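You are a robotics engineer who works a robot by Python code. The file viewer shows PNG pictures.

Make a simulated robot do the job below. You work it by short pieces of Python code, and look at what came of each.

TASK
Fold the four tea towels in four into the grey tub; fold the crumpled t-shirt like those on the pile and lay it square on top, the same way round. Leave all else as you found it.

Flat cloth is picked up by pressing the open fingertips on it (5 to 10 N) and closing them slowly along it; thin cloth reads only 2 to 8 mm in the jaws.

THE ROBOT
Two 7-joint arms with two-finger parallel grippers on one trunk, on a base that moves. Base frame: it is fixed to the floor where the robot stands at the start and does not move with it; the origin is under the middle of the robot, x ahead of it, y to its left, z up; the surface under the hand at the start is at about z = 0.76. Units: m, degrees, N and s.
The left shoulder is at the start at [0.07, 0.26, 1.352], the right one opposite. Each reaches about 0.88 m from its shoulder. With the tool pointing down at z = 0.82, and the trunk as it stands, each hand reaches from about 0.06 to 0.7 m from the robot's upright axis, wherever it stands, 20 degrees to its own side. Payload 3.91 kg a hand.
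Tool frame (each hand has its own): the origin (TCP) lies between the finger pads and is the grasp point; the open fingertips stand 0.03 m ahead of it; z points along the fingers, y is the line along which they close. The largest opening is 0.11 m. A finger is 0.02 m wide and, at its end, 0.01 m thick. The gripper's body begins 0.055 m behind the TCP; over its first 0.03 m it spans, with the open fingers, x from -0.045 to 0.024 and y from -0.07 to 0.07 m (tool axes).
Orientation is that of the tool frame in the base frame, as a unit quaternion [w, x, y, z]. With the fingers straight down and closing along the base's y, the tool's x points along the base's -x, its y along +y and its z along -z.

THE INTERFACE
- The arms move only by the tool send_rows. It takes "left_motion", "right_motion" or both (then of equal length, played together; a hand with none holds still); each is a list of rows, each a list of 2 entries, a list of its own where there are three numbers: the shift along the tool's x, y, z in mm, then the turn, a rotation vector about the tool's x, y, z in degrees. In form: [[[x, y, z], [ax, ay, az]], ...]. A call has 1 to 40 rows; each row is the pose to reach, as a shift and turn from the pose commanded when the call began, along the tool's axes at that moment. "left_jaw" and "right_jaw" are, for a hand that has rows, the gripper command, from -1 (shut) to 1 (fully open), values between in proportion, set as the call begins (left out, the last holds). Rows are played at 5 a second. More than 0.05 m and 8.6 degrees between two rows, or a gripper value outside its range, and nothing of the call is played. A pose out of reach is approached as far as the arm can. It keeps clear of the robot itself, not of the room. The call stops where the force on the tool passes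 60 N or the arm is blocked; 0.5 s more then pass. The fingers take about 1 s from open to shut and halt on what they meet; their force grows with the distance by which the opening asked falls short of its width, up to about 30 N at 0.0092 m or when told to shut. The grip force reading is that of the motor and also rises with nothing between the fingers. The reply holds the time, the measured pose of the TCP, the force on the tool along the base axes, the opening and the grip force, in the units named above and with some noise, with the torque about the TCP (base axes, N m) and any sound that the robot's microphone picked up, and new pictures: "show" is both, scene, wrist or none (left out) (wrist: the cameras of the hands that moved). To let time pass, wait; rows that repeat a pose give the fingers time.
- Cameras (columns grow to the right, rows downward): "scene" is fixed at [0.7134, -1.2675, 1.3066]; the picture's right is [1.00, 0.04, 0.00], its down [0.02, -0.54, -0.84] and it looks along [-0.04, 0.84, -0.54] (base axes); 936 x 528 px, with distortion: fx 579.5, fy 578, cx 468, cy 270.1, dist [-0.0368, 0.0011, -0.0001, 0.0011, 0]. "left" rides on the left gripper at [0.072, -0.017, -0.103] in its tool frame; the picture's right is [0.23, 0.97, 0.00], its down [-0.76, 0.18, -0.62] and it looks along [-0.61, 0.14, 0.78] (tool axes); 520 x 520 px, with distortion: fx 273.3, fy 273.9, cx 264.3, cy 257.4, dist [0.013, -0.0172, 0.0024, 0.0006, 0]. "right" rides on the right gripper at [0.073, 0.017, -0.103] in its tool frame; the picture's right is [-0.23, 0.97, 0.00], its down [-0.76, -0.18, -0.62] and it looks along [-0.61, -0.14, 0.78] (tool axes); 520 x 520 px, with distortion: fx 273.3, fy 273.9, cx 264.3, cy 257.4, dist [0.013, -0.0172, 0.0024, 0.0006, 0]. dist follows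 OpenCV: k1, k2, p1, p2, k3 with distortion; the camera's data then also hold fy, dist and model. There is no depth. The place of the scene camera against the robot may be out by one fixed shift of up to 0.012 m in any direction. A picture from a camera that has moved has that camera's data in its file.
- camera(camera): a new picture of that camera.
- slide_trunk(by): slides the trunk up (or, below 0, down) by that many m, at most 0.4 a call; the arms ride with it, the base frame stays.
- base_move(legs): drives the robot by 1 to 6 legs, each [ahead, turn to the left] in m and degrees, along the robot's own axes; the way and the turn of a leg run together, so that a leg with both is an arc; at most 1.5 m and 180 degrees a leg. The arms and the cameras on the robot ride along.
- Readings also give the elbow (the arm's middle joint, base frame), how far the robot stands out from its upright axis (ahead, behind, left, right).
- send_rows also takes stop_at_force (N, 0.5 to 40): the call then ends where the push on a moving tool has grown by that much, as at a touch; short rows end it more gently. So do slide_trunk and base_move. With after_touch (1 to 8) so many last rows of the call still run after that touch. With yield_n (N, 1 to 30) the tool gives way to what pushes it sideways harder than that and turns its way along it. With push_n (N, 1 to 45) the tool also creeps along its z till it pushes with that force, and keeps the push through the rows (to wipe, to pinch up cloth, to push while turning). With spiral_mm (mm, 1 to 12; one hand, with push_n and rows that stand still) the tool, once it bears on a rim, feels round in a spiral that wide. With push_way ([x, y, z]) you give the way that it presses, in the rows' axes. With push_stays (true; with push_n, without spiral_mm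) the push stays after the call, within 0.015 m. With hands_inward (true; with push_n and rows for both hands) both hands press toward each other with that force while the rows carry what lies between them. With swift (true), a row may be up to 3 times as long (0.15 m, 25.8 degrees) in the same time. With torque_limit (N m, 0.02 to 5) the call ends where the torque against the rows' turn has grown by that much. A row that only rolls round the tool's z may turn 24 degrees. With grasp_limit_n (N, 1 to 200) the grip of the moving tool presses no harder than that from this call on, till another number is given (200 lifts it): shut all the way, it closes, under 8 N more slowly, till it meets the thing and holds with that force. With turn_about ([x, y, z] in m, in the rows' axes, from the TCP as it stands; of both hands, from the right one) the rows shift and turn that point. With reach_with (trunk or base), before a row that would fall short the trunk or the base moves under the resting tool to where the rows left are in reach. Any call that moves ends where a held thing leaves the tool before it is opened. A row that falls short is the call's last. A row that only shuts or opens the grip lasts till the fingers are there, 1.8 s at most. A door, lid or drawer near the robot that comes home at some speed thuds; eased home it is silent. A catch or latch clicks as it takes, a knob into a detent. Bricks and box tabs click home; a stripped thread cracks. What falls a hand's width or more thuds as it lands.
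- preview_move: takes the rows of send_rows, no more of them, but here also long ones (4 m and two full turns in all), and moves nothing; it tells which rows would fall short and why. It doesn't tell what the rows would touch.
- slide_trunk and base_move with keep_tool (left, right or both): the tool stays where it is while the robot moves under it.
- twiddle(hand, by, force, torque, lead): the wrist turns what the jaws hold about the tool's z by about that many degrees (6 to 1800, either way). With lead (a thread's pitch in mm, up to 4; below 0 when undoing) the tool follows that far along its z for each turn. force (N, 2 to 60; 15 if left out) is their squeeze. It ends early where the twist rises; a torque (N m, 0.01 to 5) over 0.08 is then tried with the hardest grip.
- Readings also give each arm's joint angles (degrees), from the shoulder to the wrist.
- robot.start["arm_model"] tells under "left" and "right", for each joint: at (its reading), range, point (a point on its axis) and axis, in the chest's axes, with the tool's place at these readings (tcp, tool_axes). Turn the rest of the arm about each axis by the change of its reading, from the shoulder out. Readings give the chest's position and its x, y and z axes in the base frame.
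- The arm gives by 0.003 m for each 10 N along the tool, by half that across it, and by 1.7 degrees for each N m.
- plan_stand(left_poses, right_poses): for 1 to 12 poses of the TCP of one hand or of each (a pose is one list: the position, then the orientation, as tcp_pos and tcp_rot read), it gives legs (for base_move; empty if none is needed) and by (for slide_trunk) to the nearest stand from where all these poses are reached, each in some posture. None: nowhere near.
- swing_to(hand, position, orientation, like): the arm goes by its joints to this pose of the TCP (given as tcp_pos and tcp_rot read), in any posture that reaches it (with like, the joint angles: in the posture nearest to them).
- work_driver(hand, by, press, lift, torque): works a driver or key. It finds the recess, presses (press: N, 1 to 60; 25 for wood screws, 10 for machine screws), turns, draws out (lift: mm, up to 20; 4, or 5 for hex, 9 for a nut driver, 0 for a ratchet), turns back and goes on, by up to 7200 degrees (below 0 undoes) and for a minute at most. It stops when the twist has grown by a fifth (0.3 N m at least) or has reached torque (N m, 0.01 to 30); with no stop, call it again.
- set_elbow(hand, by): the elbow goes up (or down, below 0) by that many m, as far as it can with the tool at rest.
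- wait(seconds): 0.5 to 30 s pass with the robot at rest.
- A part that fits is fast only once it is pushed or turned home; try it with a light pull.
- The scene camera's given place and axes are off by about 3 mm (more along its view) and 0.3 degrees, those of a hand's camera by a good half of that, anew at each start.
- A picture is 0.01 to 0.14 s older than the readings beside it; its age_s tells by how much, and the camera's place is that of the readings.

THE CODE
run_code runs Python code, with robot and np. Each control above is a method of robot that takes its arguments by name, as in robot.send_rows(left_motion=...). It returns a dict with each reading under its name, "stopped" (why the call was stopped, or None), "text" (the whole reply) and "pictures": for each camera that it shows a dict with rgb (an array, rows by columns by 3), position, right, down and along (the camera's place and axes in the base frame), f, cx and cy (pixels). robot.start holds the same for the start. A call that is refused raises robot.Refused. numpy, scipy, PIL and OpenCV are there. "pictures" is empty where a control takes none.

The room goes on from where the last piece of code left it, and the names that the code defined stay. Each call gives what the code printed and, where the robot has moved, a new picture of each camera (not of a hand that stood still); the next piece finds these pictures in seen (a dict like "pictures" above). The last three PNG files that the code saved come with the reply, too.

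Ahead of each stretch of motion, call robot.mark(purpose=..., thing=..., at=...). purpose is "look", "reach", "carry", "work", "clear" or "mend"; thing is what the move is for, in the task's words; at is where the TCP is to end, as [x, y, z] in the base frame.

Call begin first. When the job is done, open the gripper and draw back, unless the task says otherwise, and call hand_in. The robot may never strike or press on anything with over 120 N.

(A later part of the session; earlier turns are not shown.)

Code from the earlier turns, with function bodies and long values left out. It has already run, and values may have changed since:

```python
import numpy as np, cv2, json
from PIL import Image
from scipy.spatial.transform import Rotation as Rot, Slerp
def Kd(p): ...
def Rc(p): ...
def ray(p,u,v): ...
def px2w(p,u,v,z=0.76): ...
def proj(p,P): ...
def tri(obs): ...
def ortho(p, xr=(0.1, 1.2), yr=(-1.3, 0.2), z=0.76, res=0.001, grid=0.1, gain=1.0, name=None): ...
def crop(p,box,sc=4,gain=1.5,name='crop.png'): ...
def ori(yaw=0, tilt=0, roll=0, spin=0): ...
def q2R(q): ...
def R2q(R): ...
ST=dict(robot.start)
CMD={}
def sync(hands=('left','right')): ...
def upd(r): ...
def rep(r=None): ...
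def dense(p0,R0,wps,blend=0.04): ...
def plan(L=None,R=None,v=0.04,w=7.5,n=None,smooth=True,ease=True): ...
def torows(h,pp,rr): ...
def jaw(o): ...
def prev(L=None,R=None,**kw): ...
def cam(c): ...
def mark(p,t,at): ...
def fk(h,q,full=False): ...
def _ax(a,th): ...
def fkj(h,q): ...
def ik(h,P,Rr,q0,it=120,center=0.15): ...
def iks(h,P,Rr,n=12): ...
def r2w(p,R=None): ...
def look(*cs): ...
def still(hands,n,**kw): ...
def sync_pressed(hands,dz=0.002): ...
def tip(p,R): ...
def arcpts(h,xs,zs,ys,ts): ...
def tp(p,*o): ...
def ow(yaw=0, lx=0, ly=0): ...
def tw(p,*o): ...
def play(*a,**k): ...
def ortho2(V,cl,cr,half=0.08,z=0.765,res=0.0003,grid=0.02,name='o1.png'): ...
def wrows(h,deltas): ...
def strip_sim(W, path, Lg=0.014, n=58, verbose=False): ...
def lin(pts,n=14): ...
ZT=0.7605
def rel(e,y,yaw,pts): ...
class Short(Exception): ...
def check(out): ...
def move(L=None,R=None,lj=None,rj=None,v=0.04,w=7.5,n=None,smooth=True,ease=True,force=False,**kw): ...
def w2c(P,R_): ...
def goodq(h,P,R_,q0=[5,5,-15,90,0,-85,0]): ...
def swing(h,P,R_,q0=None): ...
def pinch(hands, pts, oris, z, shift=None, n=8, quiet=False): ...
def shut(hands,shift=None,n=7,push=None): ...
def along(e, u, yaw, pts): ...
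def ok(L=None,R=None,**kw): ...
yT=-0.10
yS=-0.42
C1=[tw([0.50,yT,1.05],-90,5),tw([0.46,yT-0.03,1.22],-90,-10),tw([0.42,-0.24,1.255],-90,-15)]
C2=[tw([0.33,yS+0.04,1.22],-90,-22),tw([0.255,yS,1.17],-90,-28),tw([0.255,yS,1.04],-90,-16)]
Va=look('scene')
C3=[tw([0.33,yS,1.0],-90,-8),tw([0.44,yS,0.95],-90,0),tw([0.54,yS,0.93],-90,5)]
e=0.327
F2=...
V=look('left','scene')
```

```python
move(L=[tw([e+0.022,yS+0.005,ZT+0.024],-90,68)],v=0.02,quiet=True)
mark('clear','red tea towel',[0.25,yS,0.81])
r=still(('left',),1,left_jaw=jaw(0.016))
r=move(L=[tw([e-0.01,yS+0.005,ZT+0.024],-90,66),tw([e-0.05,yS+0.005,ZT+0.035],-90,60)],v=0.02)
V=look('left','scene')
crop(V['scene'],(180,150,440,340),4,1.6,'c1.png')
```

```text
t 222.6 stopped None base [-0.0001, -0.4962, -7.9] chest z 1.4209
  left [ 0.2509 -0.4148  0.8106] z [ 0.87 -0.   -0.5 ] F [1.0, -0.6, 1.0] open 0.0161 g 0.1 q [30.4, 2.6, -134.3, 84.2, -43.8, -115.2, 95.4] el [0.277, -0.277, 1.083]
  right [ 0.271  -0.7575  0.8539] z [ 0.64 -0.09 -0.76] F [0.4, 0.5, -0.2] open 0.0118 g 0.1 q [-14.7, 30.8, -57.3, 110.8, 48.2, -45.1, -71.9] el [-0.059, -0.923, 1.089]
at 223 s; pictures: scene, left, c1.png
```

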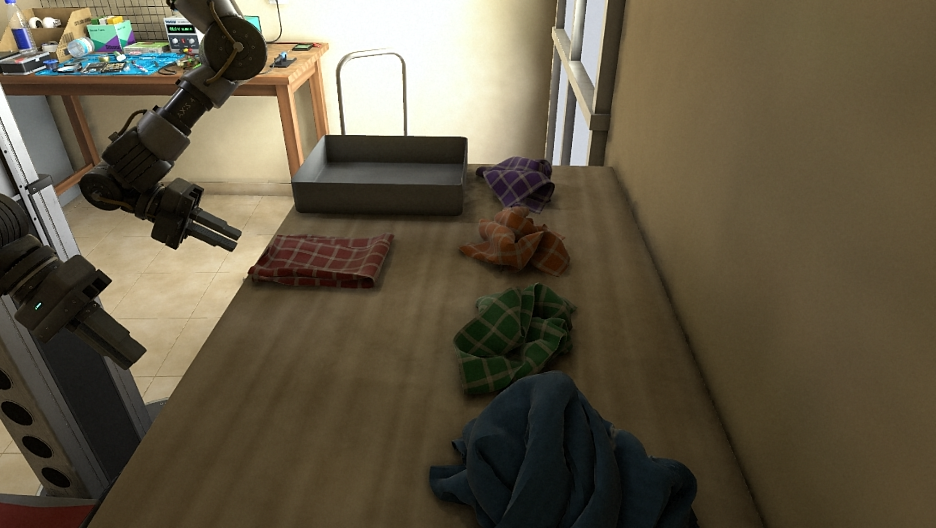

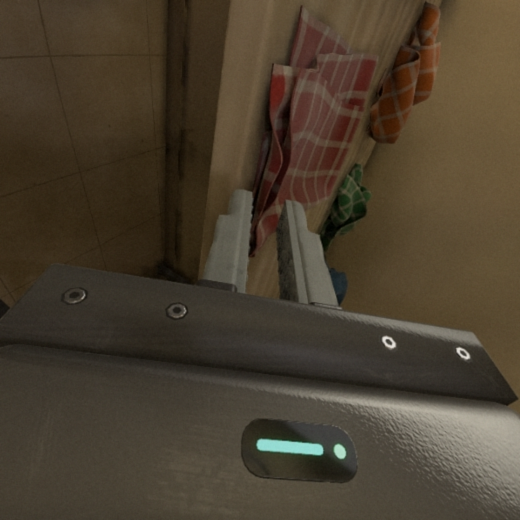

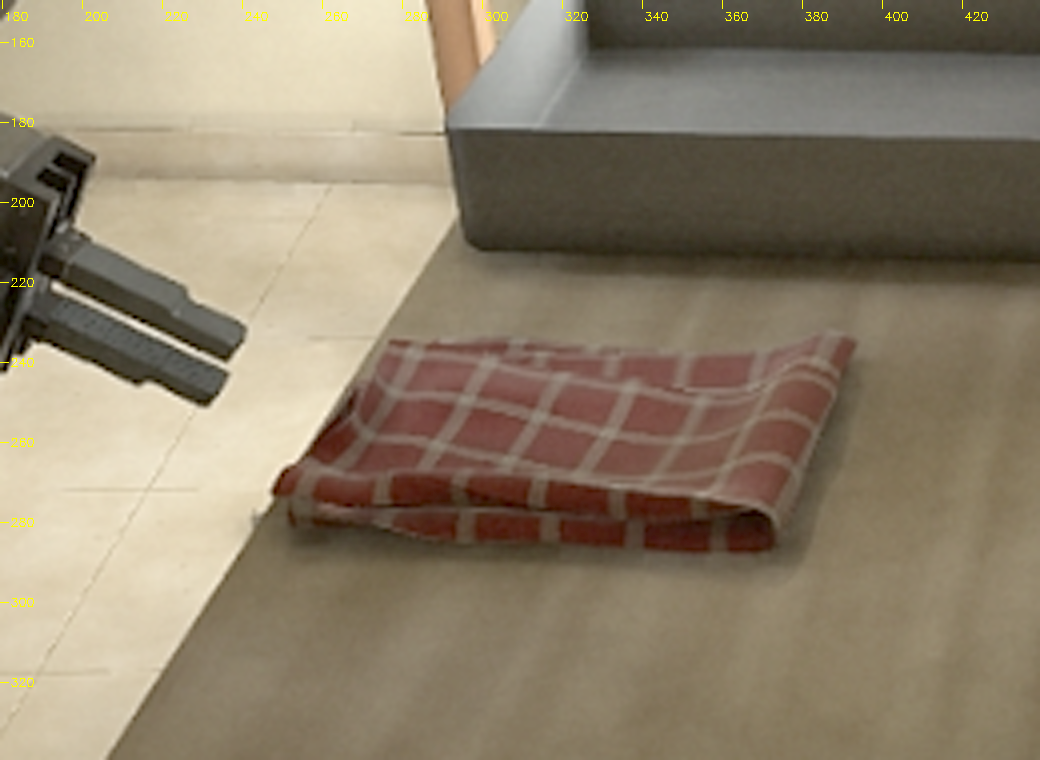

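```python
mark('reach','red tea towel',[0.33,-0.41,0.79])
for L in ([tw([0.29,yS,0.82],-90,40),tw([0.33,-0.41,0.81],-90,4.5)],):
    print(ok(L=L)[1])
q=goodq('left',[0.33,-0.41,0.86],ow(-90,4.5),[0,0,-20,95,20,-90,-80]);print(q)
```

```text
every row is in reach
(array([ -5.248023  ,  11.66362673, -42.62260081, 107.8289929 ,
        23.60628477, -93.5396301 , -61.84338238]), np.float64(1.7588873649605327e-16), np.float64(21.460369898627278), array([ 0.0581705 ,  0.31620707, -0.37530203]))
at 223 s; pictures: scene
```

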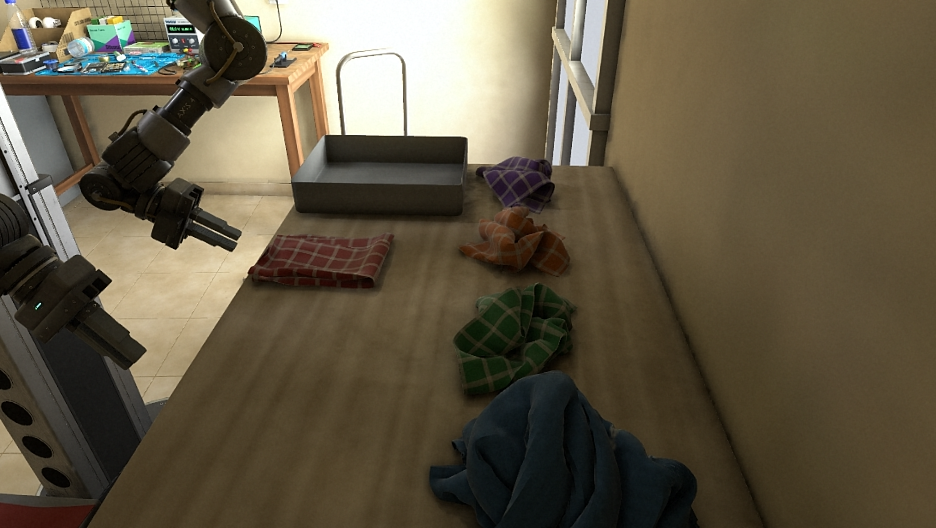

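```python
r=move(L=[tw([0.29,yS,0.82],-90,40),tw([0.33,-0.41,0.805],-90,4.5)],lj=0.046)
V=look('left','scene')
ortho(V['left'],xr=(0.27,0.47),yr=(-0.51,-0.30),z=0.766,res=0.0003,grid=0.02,gain=1.5,name='o1.png')
```

```text
t 225.1 stopped None base [-0.0001, -0.4962, -7.9] chest z 1.4209
  left [ 0.327  -0.41    0.8342] z [ 0.08 -0.01 -1.  ] F [0.2, -0.1, 0.0] open 0.0462 g 0.0 q [-1.8, 3.5, -17.2, 96.8, -83.1, -88.8, 18.2] el [0.125, -0.2361, 1.042]
  right [ 0.2715 -0.7576  0.8537] z [ 0.64 -0.09 -0.76] F [0.3, 0.4, -0.4] open 0.0118 g 0.1 q [-14.7, 30.8, -57.3, 110.8, 48.2, -45.1, -71.9] el [-0.059, -0.923, 1.089]
at 225 s; pictures: scene, left, o1.png
```

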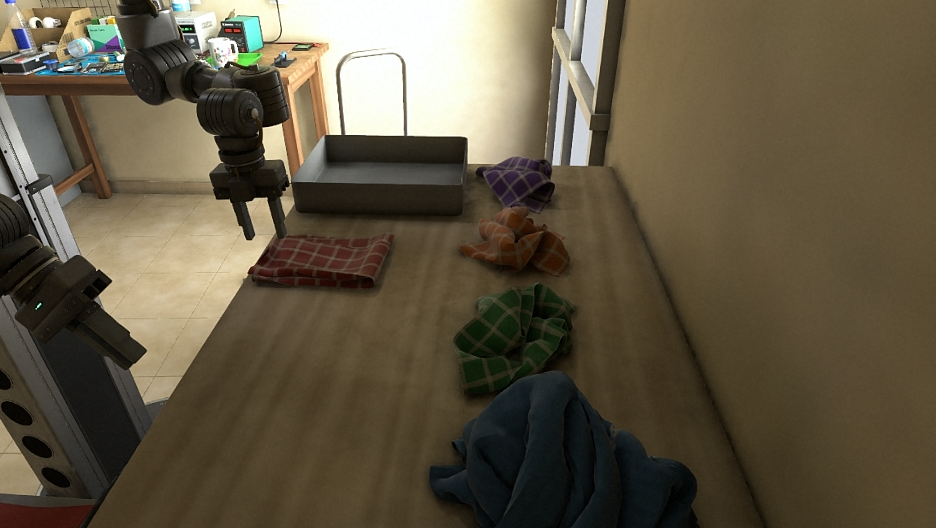

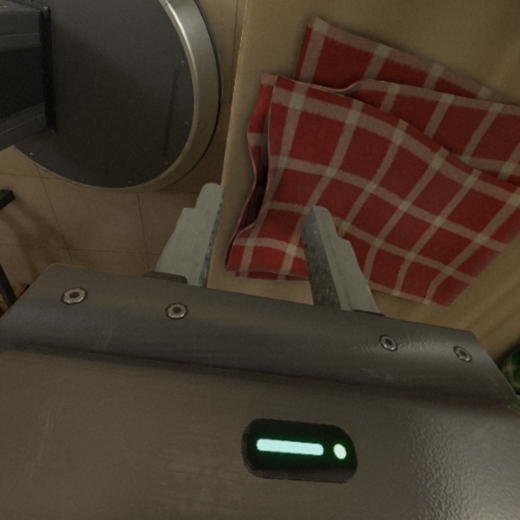

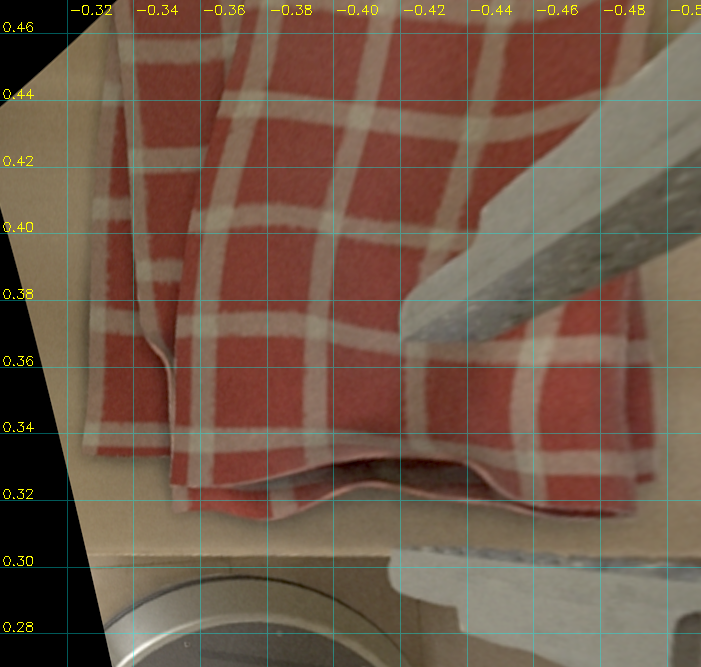

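```python
o=ow(-90,4.2)
t0=np.array(ST['left_wrist_torque']);f0=np.array(ST['left_contact_force'])
print(ok(L=[([0.3366,-0.415,0.803],o),([0.3366,-0.415,0.789],o)],v=0.015)[1])
move(L=[([0.3366,-0.415,0.805],o)],quiet=True,v=0.015)
r=pinch(('left',),[(0.3366,-0.415)],[o],0.7888); rep(r)
print(np.array(r['left_wrist_torque'])-t0,np.array(r['left_contact_force'])-f0)
```

```text
every row is in reach
  pressed {'left': (0.7921, 13.8)}
t 227.2 stopped None base [-0.0001, -0.4962, -7.9] chest z 1.4212
  left [ 0.3362 -0.4153  0.7921] z [ 0.07 -0.   -1.  ] F [-0.1, 1.1, 13.8] open 0.0462 g 0.1 q [8.1, 15.6, -43.5, 88.7, -57.9, -73.7, 18.4] el [0.191, -0.178, 1.058]
  right [ 0.27   -0.7577  0.854 ] z [ 0.64 -0.09 -0.76] F [0.1, 0.6, -0.4] open 0.0118 g 0.0 q [-14.7, 30.8, -57.3, 110.7, 48.1, -45.0, -71.8] el [-0.059, -0.923, 1.09]
[-0.02  0.31  0.03] [-0.3  1.2 13.8]
at 227 s; pictures: scene, left
```

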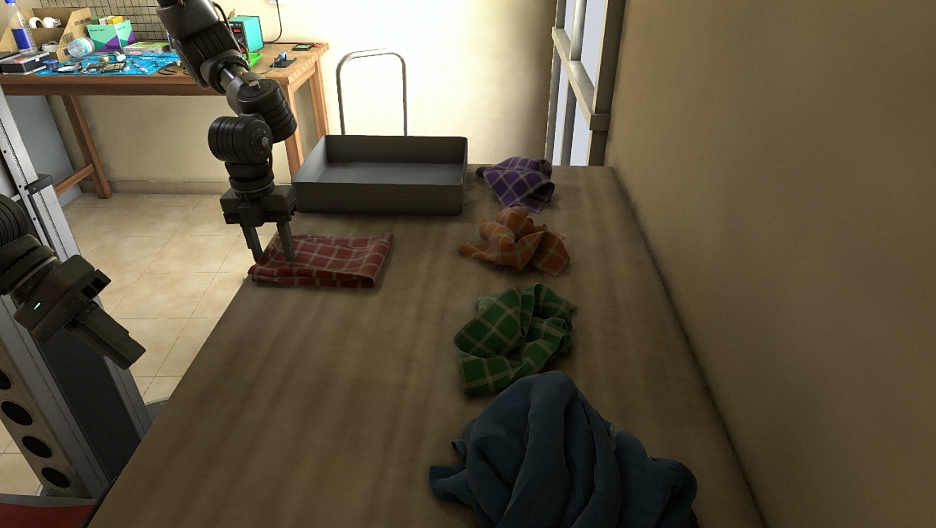

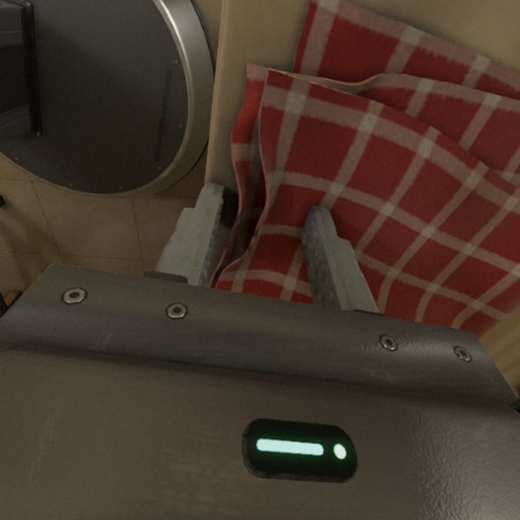

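```python
def doze(h,tipc,yaw,u,opening,thick,zc,endopen=0.008,cap=8.5):
    # u: unit vector from the outer finger toward the inner one; the inner finger stays put while the jaws close
    n=int(np.ceil((opening-endopen)/0.0044))+1; pp=[];rr=[];u=np.array(u,float)
    for k in range(1,n+1):
        op=max(opening-0.0044*k,endopen); l=min(cap,np.degrees(np.arctan(thick/(op+0.01))))
        c=np.array(tipc[:2])+u*(opening-op)/2; R_=ow(yaw,l*u[0],l*u[1])
        P=tip([c[0],c[1],0],R_);P[2]=zc; pp.append(P);rr.append(R_)
    return np.array(pp),Rot.concatenate(rr)
def doze_run(D):
    a={}
    for h,(pp,rr) in D.items(): a[h+'_motion']=torows(h,pp,rr);a[h+'_jaw']=-1
    r=upd(robot.send_rows(**a,grasp_limit_n=7))
    for h,(pp,rr) in D.items(): CMD[h]=(pp[-1].copy(),rr[len(pp)-1])
    r=still(tuple(D),2,grasp_limit_n=200,**{h+'_jaw':-1 for h in D})
    print('  shut',{h:(r[h+'_opening'],r[h+'_grasp_force'],r[h+'_contact_force'][2]) for h in D})
    return r
r=doze_run({'left':doze('left',(0.3388,-0.415),-90,(1,0),0.046,0.0037,0.7893,0.01)})
Va=look('left')
mark('carry','red tea towel',[0.40,-0.10,0.80])
r=move(L=[tw([0.37,-0.415,0.785],-90,10),tw([0.40,-0.415,0.83],-90,12)],v=0.025)
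V=look('left','scene')
Image.fromarray(np.hstack([crop(Va['left'],(160,0,400,300),3,1.6,None),crop(V['left'],(160,0,400,300),3,1.6,None)])).save('c2.png')
crop(V['scene'],(200,150,440,320),4,1.6,'c1.png')
```

```text
shut {'left': (0.0067, 18.8, 14.9)}
t 232.4 stopped None base [-0.0001, -0.4962, -7.9] chest z 1.4219
  left [ 0.3928 -0.4153  0.8586] z [ 0.21  0.   -0.98] F [0.0, 0.2, 0.2] open 0.0038 g 10.5 q [5.1, 8.7, -25.5, 97.5, -68.0, -86.3, 11.9] el [0.173, -0.212, 1.05]
  right [ 0.2711 -0.7576  0.8541] z [ 0.64 -0.09 -0.77] F [0.4, 0.5, -0.4] open 0.0118 g 0.0 q [-14.6, 30.8, -57.3, 110.6, 48.1, -45.0, -71.7] el [-0.059, -0.923, 1.09]
at 233 s; pictures: scene, left, c2.png, c1.png
```

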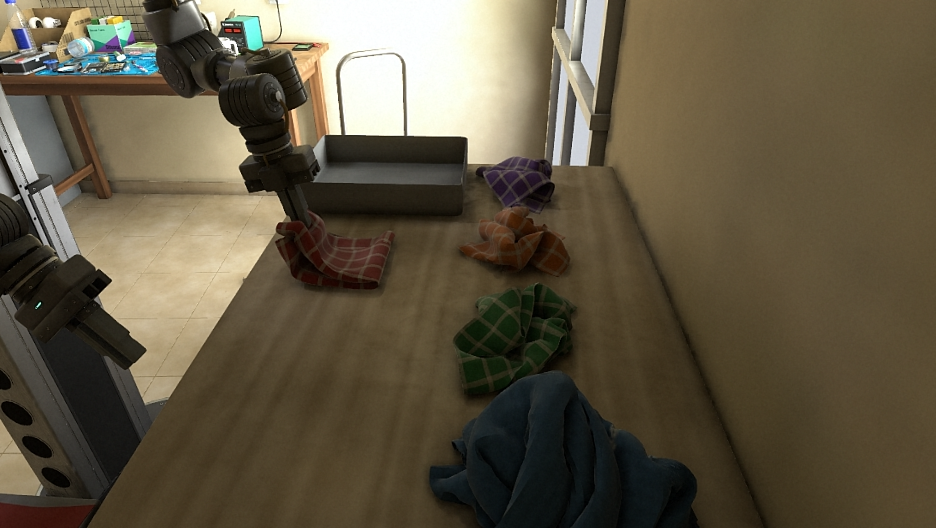

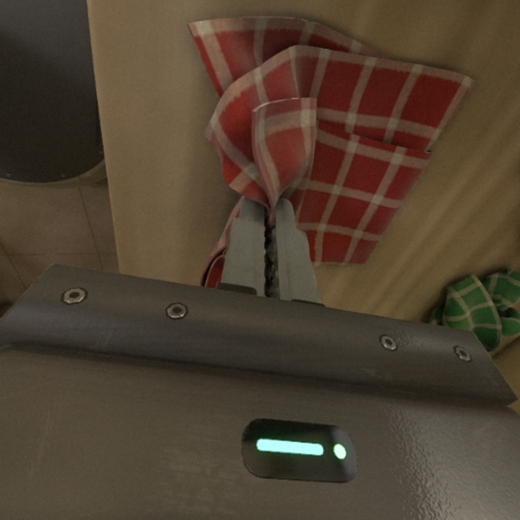

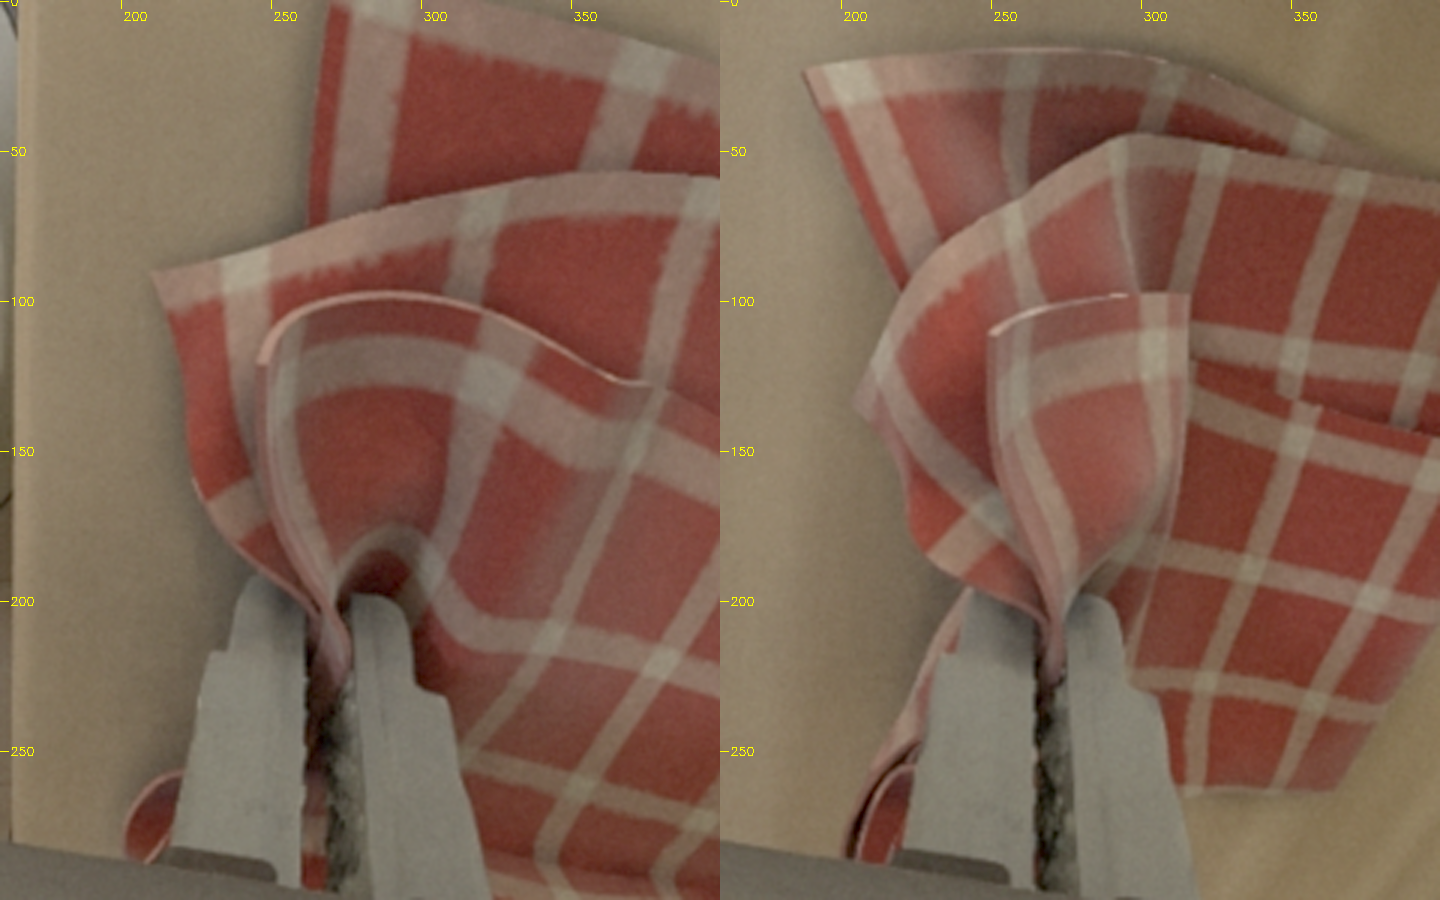

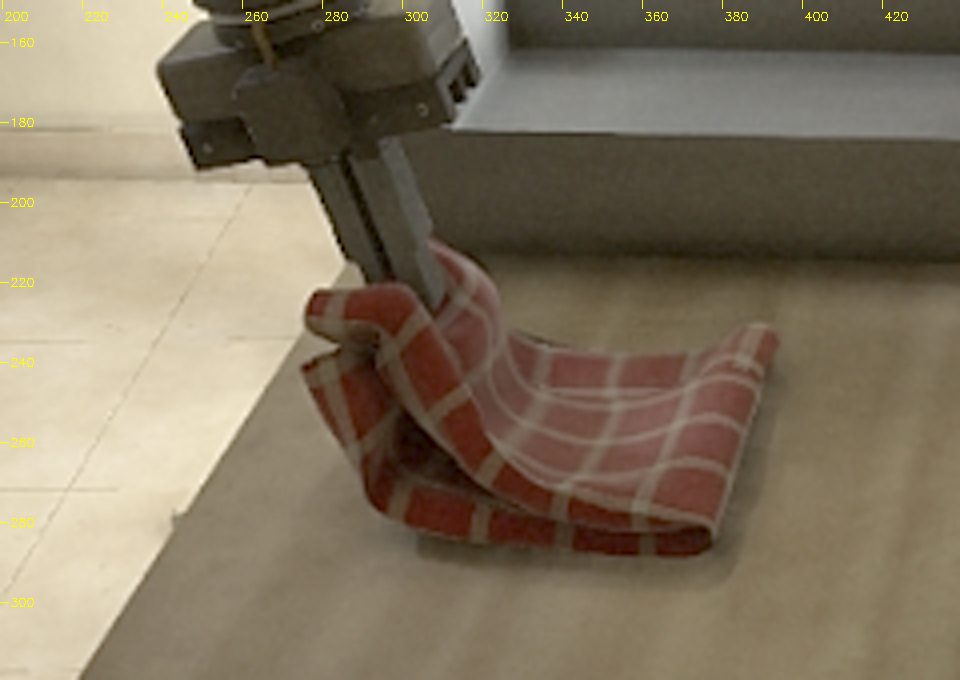

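```python
r=move(L=[tw([0.45,-0.415,0.89],-90,18),tw([0.51,-0.41,0.975],-90,28)],v=0.03,hold=1)
V=look('left','scene')
crop(V['scene'],(260,90,460,310),4,1.6,'c1.png')
```

```text
t 234.6 stopped None base [-0.0001, -0.4962, -7.9] chest z 1.4212
  left [ 0.4948 -0.41    1.0013] z [ 0.47  0.   -0.88] F [0.1, -0.1, 0.1] open 0.0034 g 9.7 q [8.6, -3.2, -6.7, 113.0, -64.2, -100.0, -14.0] el [0.188, -0.284, 1.052]
  right [ 0.2711 -0.7575  0.8539] z [ 0.64 -0.09 -0.77] F [0.3, 0.4, -0.3] open 0.0118 g 0.0 q [-14.7, 30.8, -57.3, 110.8, 48.2, -45.0, -71.8] el [-0.059, -0.923, 1.09]
at 235 s; pictures: scene, left, c1.png
```

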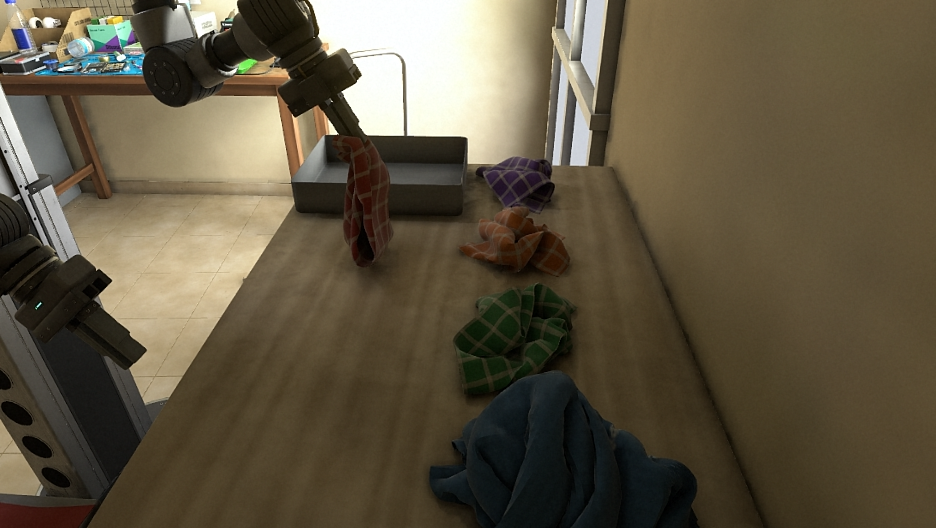

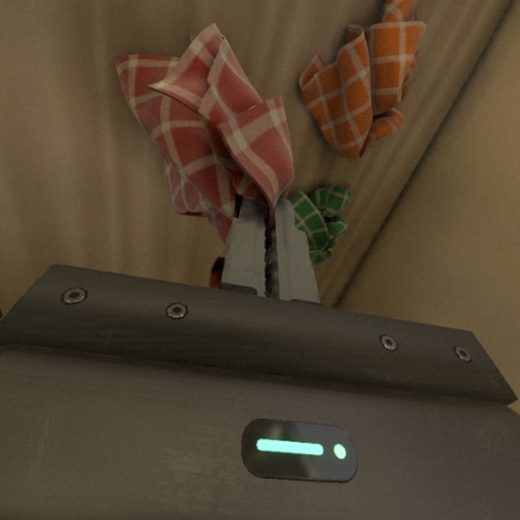

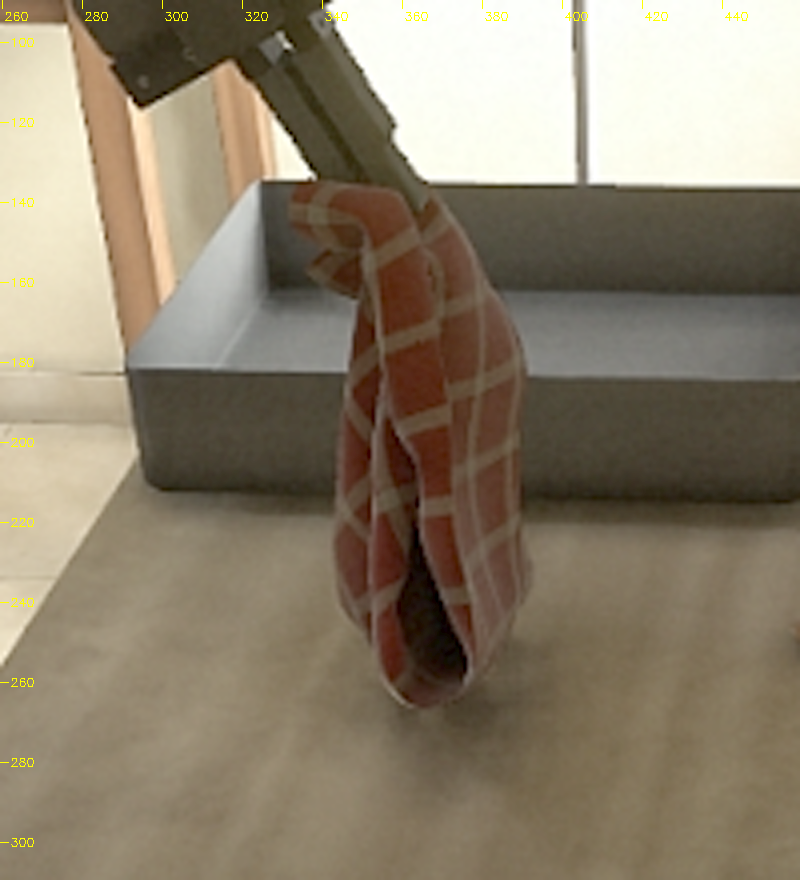

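```python
V=look('left','right','scene')
crop(V['left'],(100,10,320,270),4,1.8,'c1.png')
print(proj(V['right'],[[0.5,-0.41,0.97],[0.5,-0.41,0.8]]))
Image.fromarray(V['right']['rgb']).save('c2.png')
crop(V['scene'],(320,120,410,280),7,2.0,'c3.png')
```

```text
[[181.54986453 462.13873957]
 [255.6273042  369.90225462]]
at 236 s; pictures: c1.png, c2.png, c3.png
```

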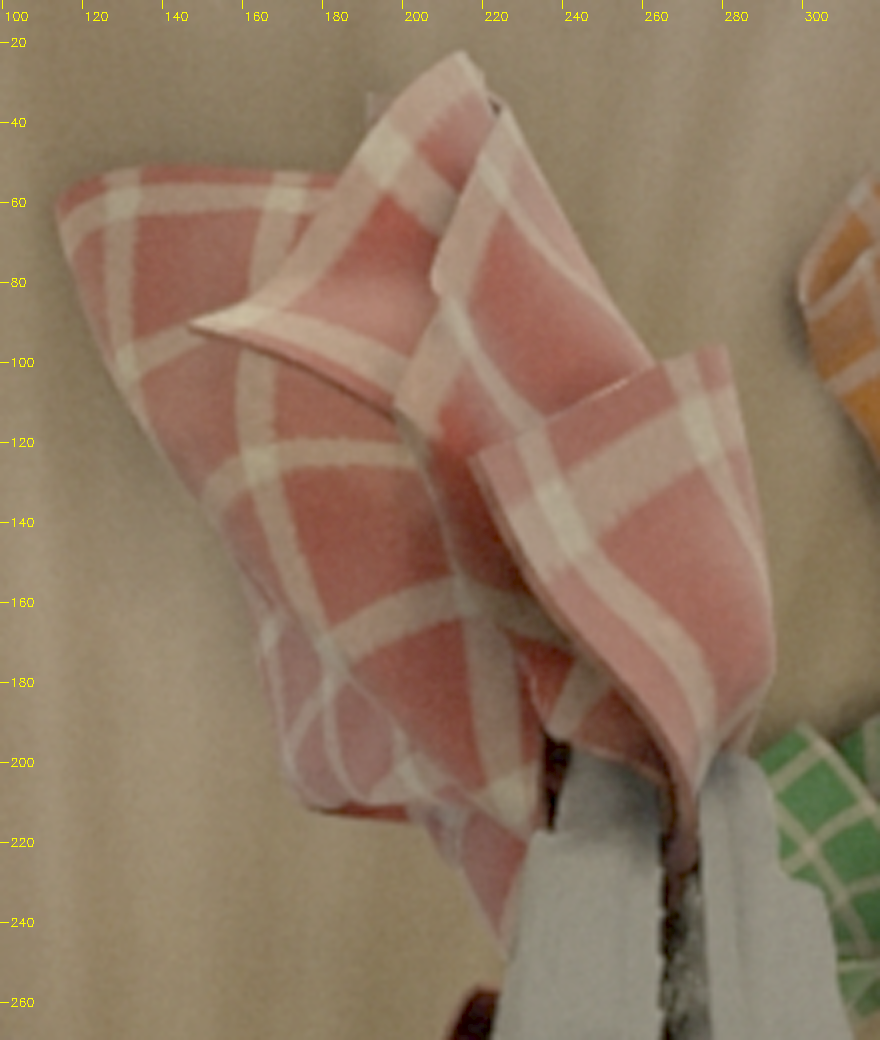

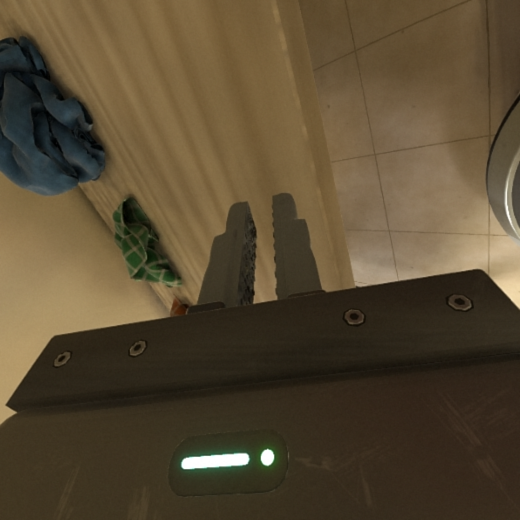

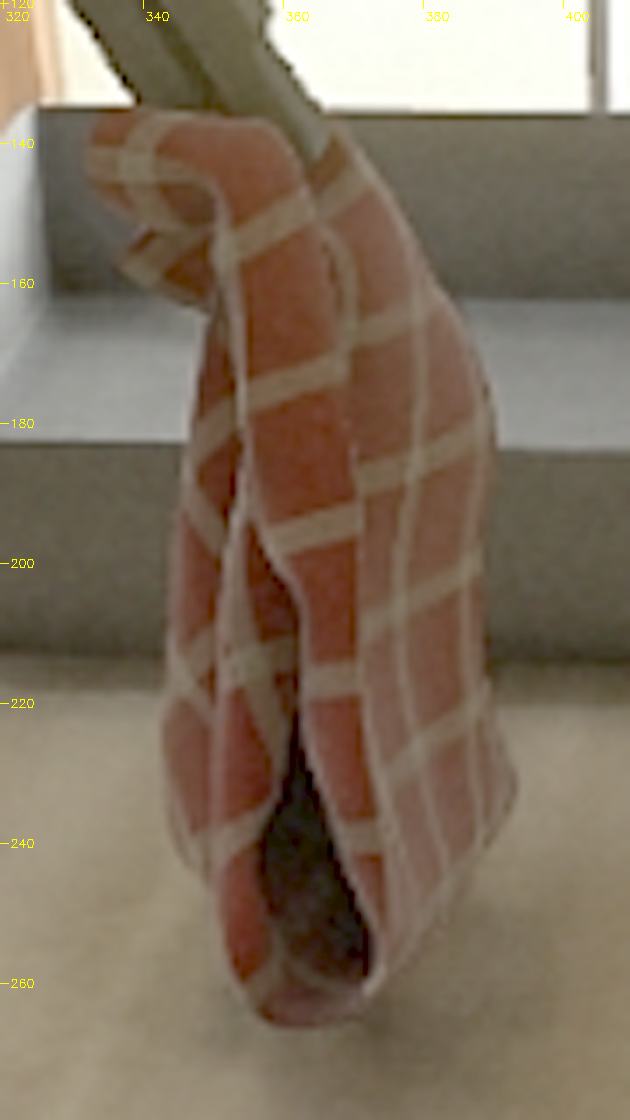

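```python
K1=[tw([0.55,-0.35,1.04],-90,36),tw([0.58,-0.2,1.045],-90,36),tw([0.595,yT,1.02],-90,34),tw([0.595,yT,0.965],-90,28)]
K2=[tw([0.55,yT,0.925],-90,24),tw([0.48,yT,0.86],-90,22),tw([0.412,yT,0.792],-90,22)]
print(ok(L=K1+K2,v=0.03)[1])
r=move(L=K1,v=0.035,quiet=True)
r=move(L=K2,v=0.025)
V=look('left','scene')
crop(V['scene'],(280,100,480,230),5,1.6,'c1.png')
```

```text
left hand would fall short: row 20 (row 20: the arm would meet the robot's body; short by 0.007 m and 0.0 degrees; another posture of the arm reaches the last pose; with reach_with the robot looks for a place from which the rows are in reach)
t 243.8 stopped None base [-0.0001, -0.4962, -7.9] chest z 1.4216
  left [ 0.4001 -0.1001  0.8195] z [ 0.38 -0.   -0.93] F [0.1, -0.1, 0.6] open 0.0034 g 9.3 q [-5.7, -6.6, 51.3, 95.5, -39.4, -65.4, -94.6] el [0.085, -0.264, 1.043]
  right [ 0.2709 -0.7574  0.854 ] z [ 0.64 -0.09 -0.77] F [0.3, 0.2, -0.3] open 0.0118 g 0.1 q [-14.6, 30.8, -57.3, 110.7, 48.1, -45.0, -71.7] el [-0.059, -0.923, 1.09]
at 244 s; pictures: scene, left, c1.png
```

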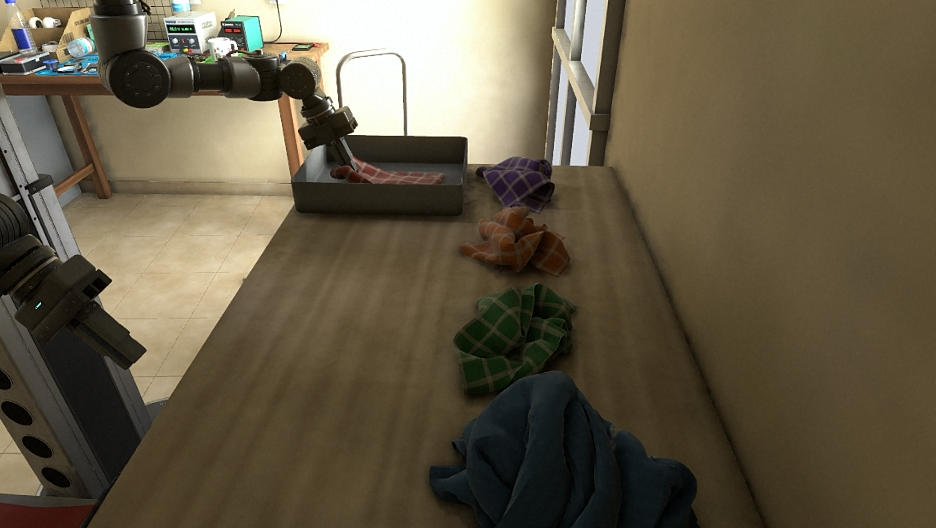

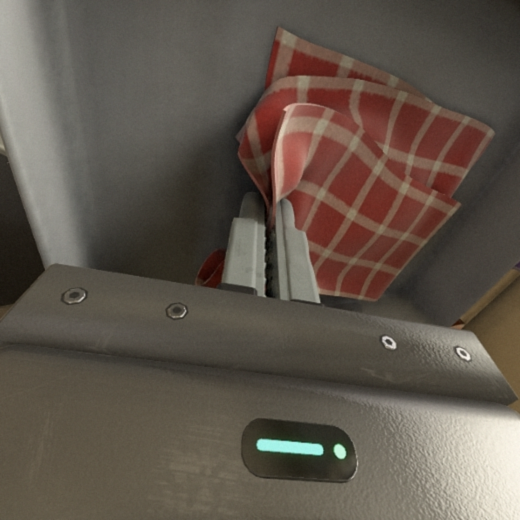

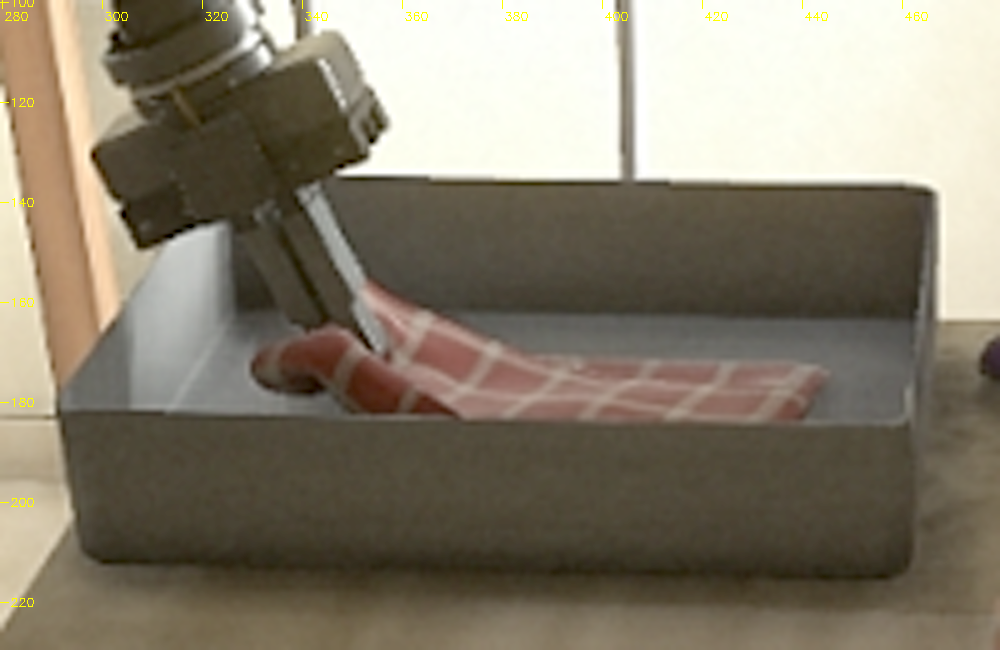

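```python
move(L=[tw([0.408,yT,0.783],-90,20)],v=0.02,quiet=True)
mark('clear','red tea towel',[0.42,-0.12,0.95])
r=still(('left',),1,left_jaw=jaw(0.02))
r=move(L=[tw([0.39,yT,0.80],-90,18),tw([0.385,yT,0.84],-90,14),tw([0.45,yT-0.09,0.93],-85,10)],v=0.03)
V=look('left','scene')
crop(V['scene'],(280,100,480,230),5,1.6,'c1.png')
ortho(V['left'],xr=(0.3,0.7),yr=(-0.28,0.08),z=0.772,res=0.0005,grid=0.05,gain=1.5,name='o1.png')
```

```text
t 250.3 stopped None base [-0.0001, -0.4962, -7.9] chest z 1.421
  left [ 0.4441 -0.1901  0.9592] z [ 0.17  0.   -0.98] F [0.0, 0.3, 0.4] open 0.0205 g 0.1 q [40.8, 56.4, -65.6, 114.3, -76.3, -38.9, 59.1] el [0.307, 0.027, 1.253]
  right [ 0.271  -0.7571  0.8541] z [ 0.64 -0.09 -0.76] F [0.2, 0.3, -0.3] open 0.0118 g 0.0 q [-14.7, 30.8, -57.3, 110.8, 48.2, -45.1, -71.9] el [-0.059, -0.923, 1.089]
at 250 s; pictures: scene, left, c1.png, o1.png
```

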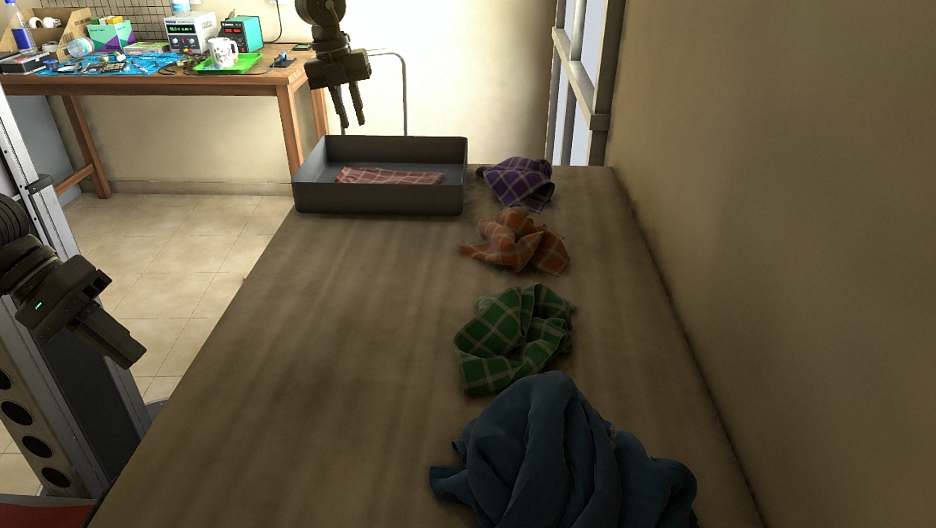

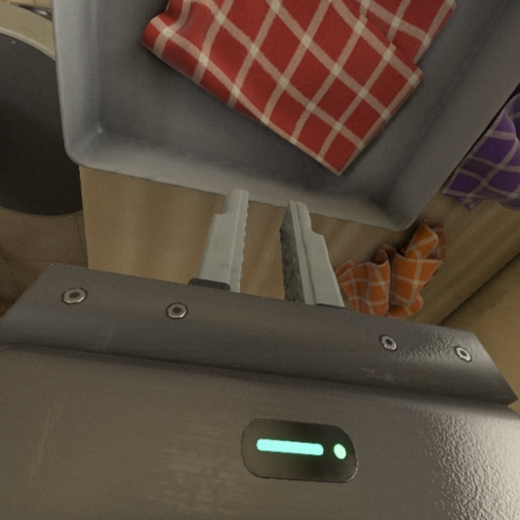

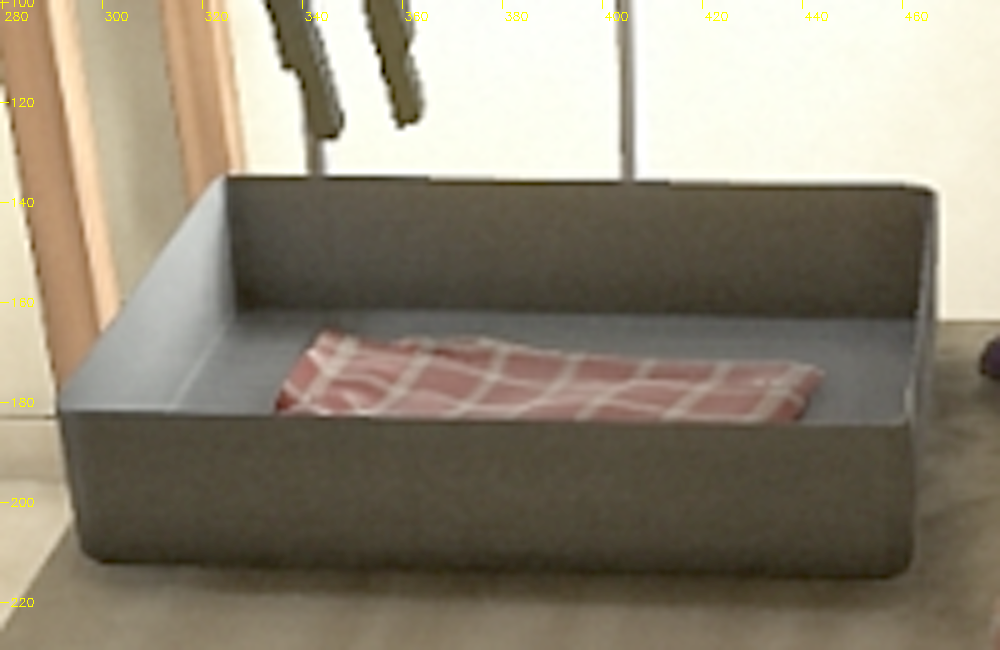

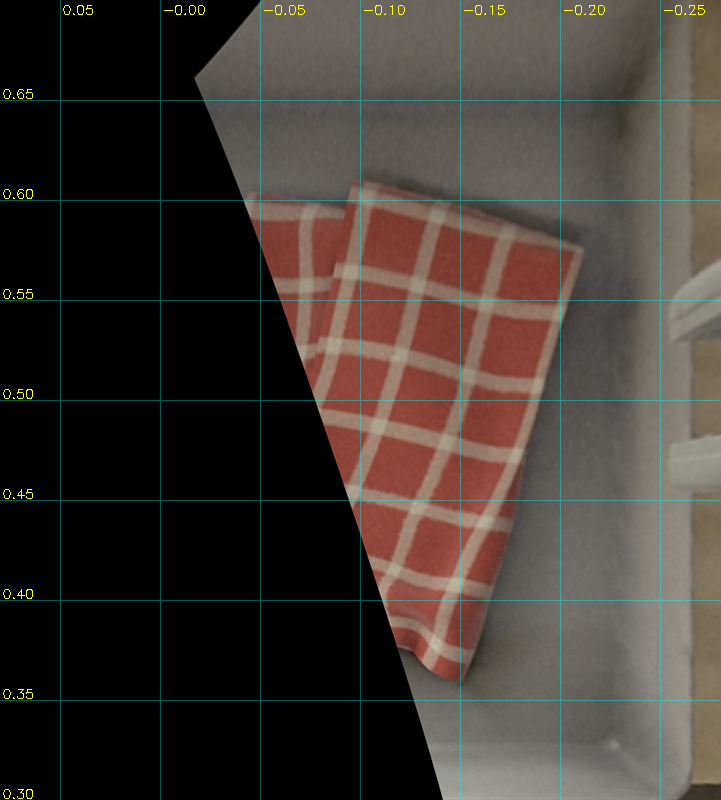

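```python
mark('look','red tea towel',[0.45,-0.05,0.96])
r=move(L=[tw([0.455,-0.045,0.925],-90,8)],v=0.04)
V=look('left')
ortho(V['left'],xr=(0.3,0.7),yr=(-0.28,0.08),z=0.772,res=0.0005,grid=0.05,gain=1.5,name='o1.png')
```

```text
t 251.8 stopped None base [-0.0001, -0.4962, -7.9] chest z 1.4204
  left [ 0.451  -0.0452  0.9545] z [ 0.14 -0.   -0.99] F [-0.2, 0.2, -0.1] open 0.0205 g 0.1 q [37.2, 72.8, -66.5, 102.4, -57.8, -23.0, 27.3] el [0.247, 0.089, 1.317]
  right [ 0.271  -0.7571  0.854 ] z [ 0.64 -0.09 -0.76] F [0.2, 0.4, -0.5] open 0.0118 g 0.2 q [-14.7, 30.8, -57.3, 110.9, 48.3, -45.1, -72.0] el [-0.059, -0.923, 1.089]
at 252 s; pictures: scene, left, o1.png
```

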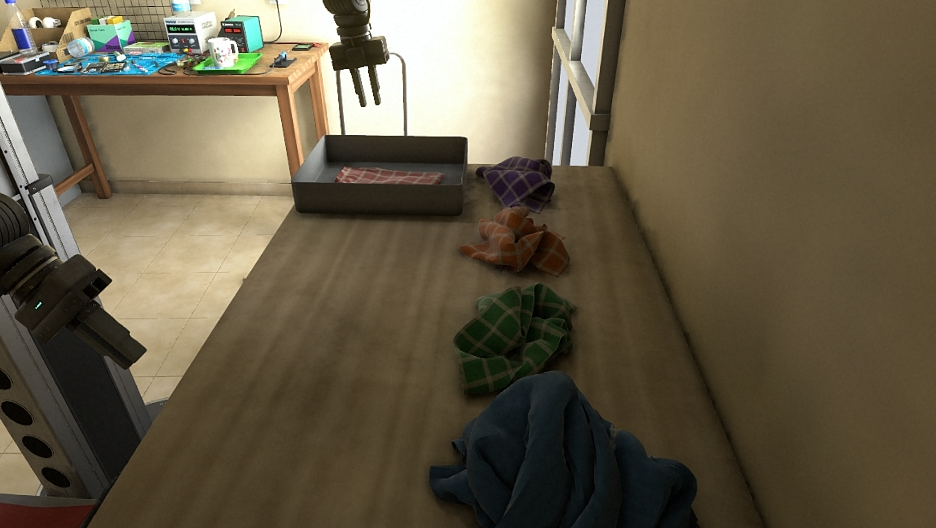

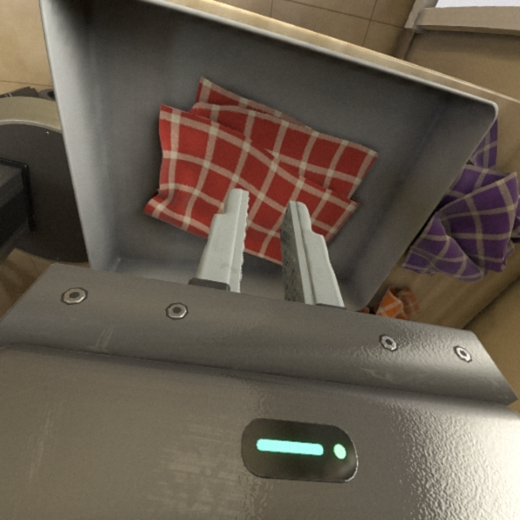

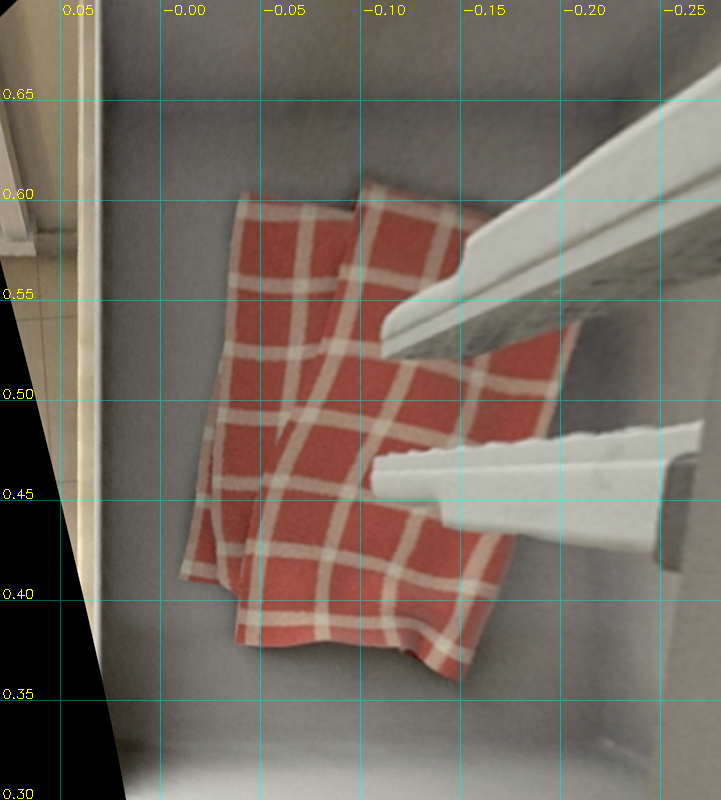

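```python
RED0=V['left']
mark('reach','orange tea towel',[0.68,-0.35,0.80])
r=upd(robot.base_move(legs=[[0.15,8]])); sync(); rep()
for l in (0,10):
    L=[tw([0.64,-0.18,0.98],-45,l),tw([0.71,-0.33,0.98],0,l)]
    R=[tw([0.55,-0.70,0.90],60,20),tw([0.68,-0.60,0.96],35,10)]
    print(ok(L=L,R=R)[1])
```

```text
t 253.6 stopped None base [0.1534, -0.5075, -0.2] chest z 1.4204
  left [0.537  0.0025 0.9537] z [ 0.14  0.02 -0.99] F [0.0, 0.0, 0.1] open 0.0205 g 0.0 q [37.2, 72.8, -66.5, 102.4, -57.8, -23.1, 27.3] el [0.315, 0.107, 1.317]
  right [ 0.4566 -0.7278  0.8535] z [ 0.64  0.   -0.77] F [0.2, 0.5, -0.4] open 0.0118 g 0.1 q [-14.7, 30.8, -57.3, 110.9, 48.3, -45.1, -72.0] el [0.151, -0.938, 1.089]
right hand would fall short: row 10, 11, 12, 13 (row 10: the arm would meet the robot's body; short by 0.019 m and 3.0 degrees; another posture of the arm reaches the last pose; with reach_with the robot looks for a place from which the rows are in reach)
right hand would fall short: row 10, 11, 12, 13 (row 10: the arm would meet the robot's body; short by 0.02 m and 3.0 degrees; another posture of the arm reaches the last pose; with reach_with the robot looks for a place from which the rows are in reach)
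at 254 s; pictures: scene, right, left
```

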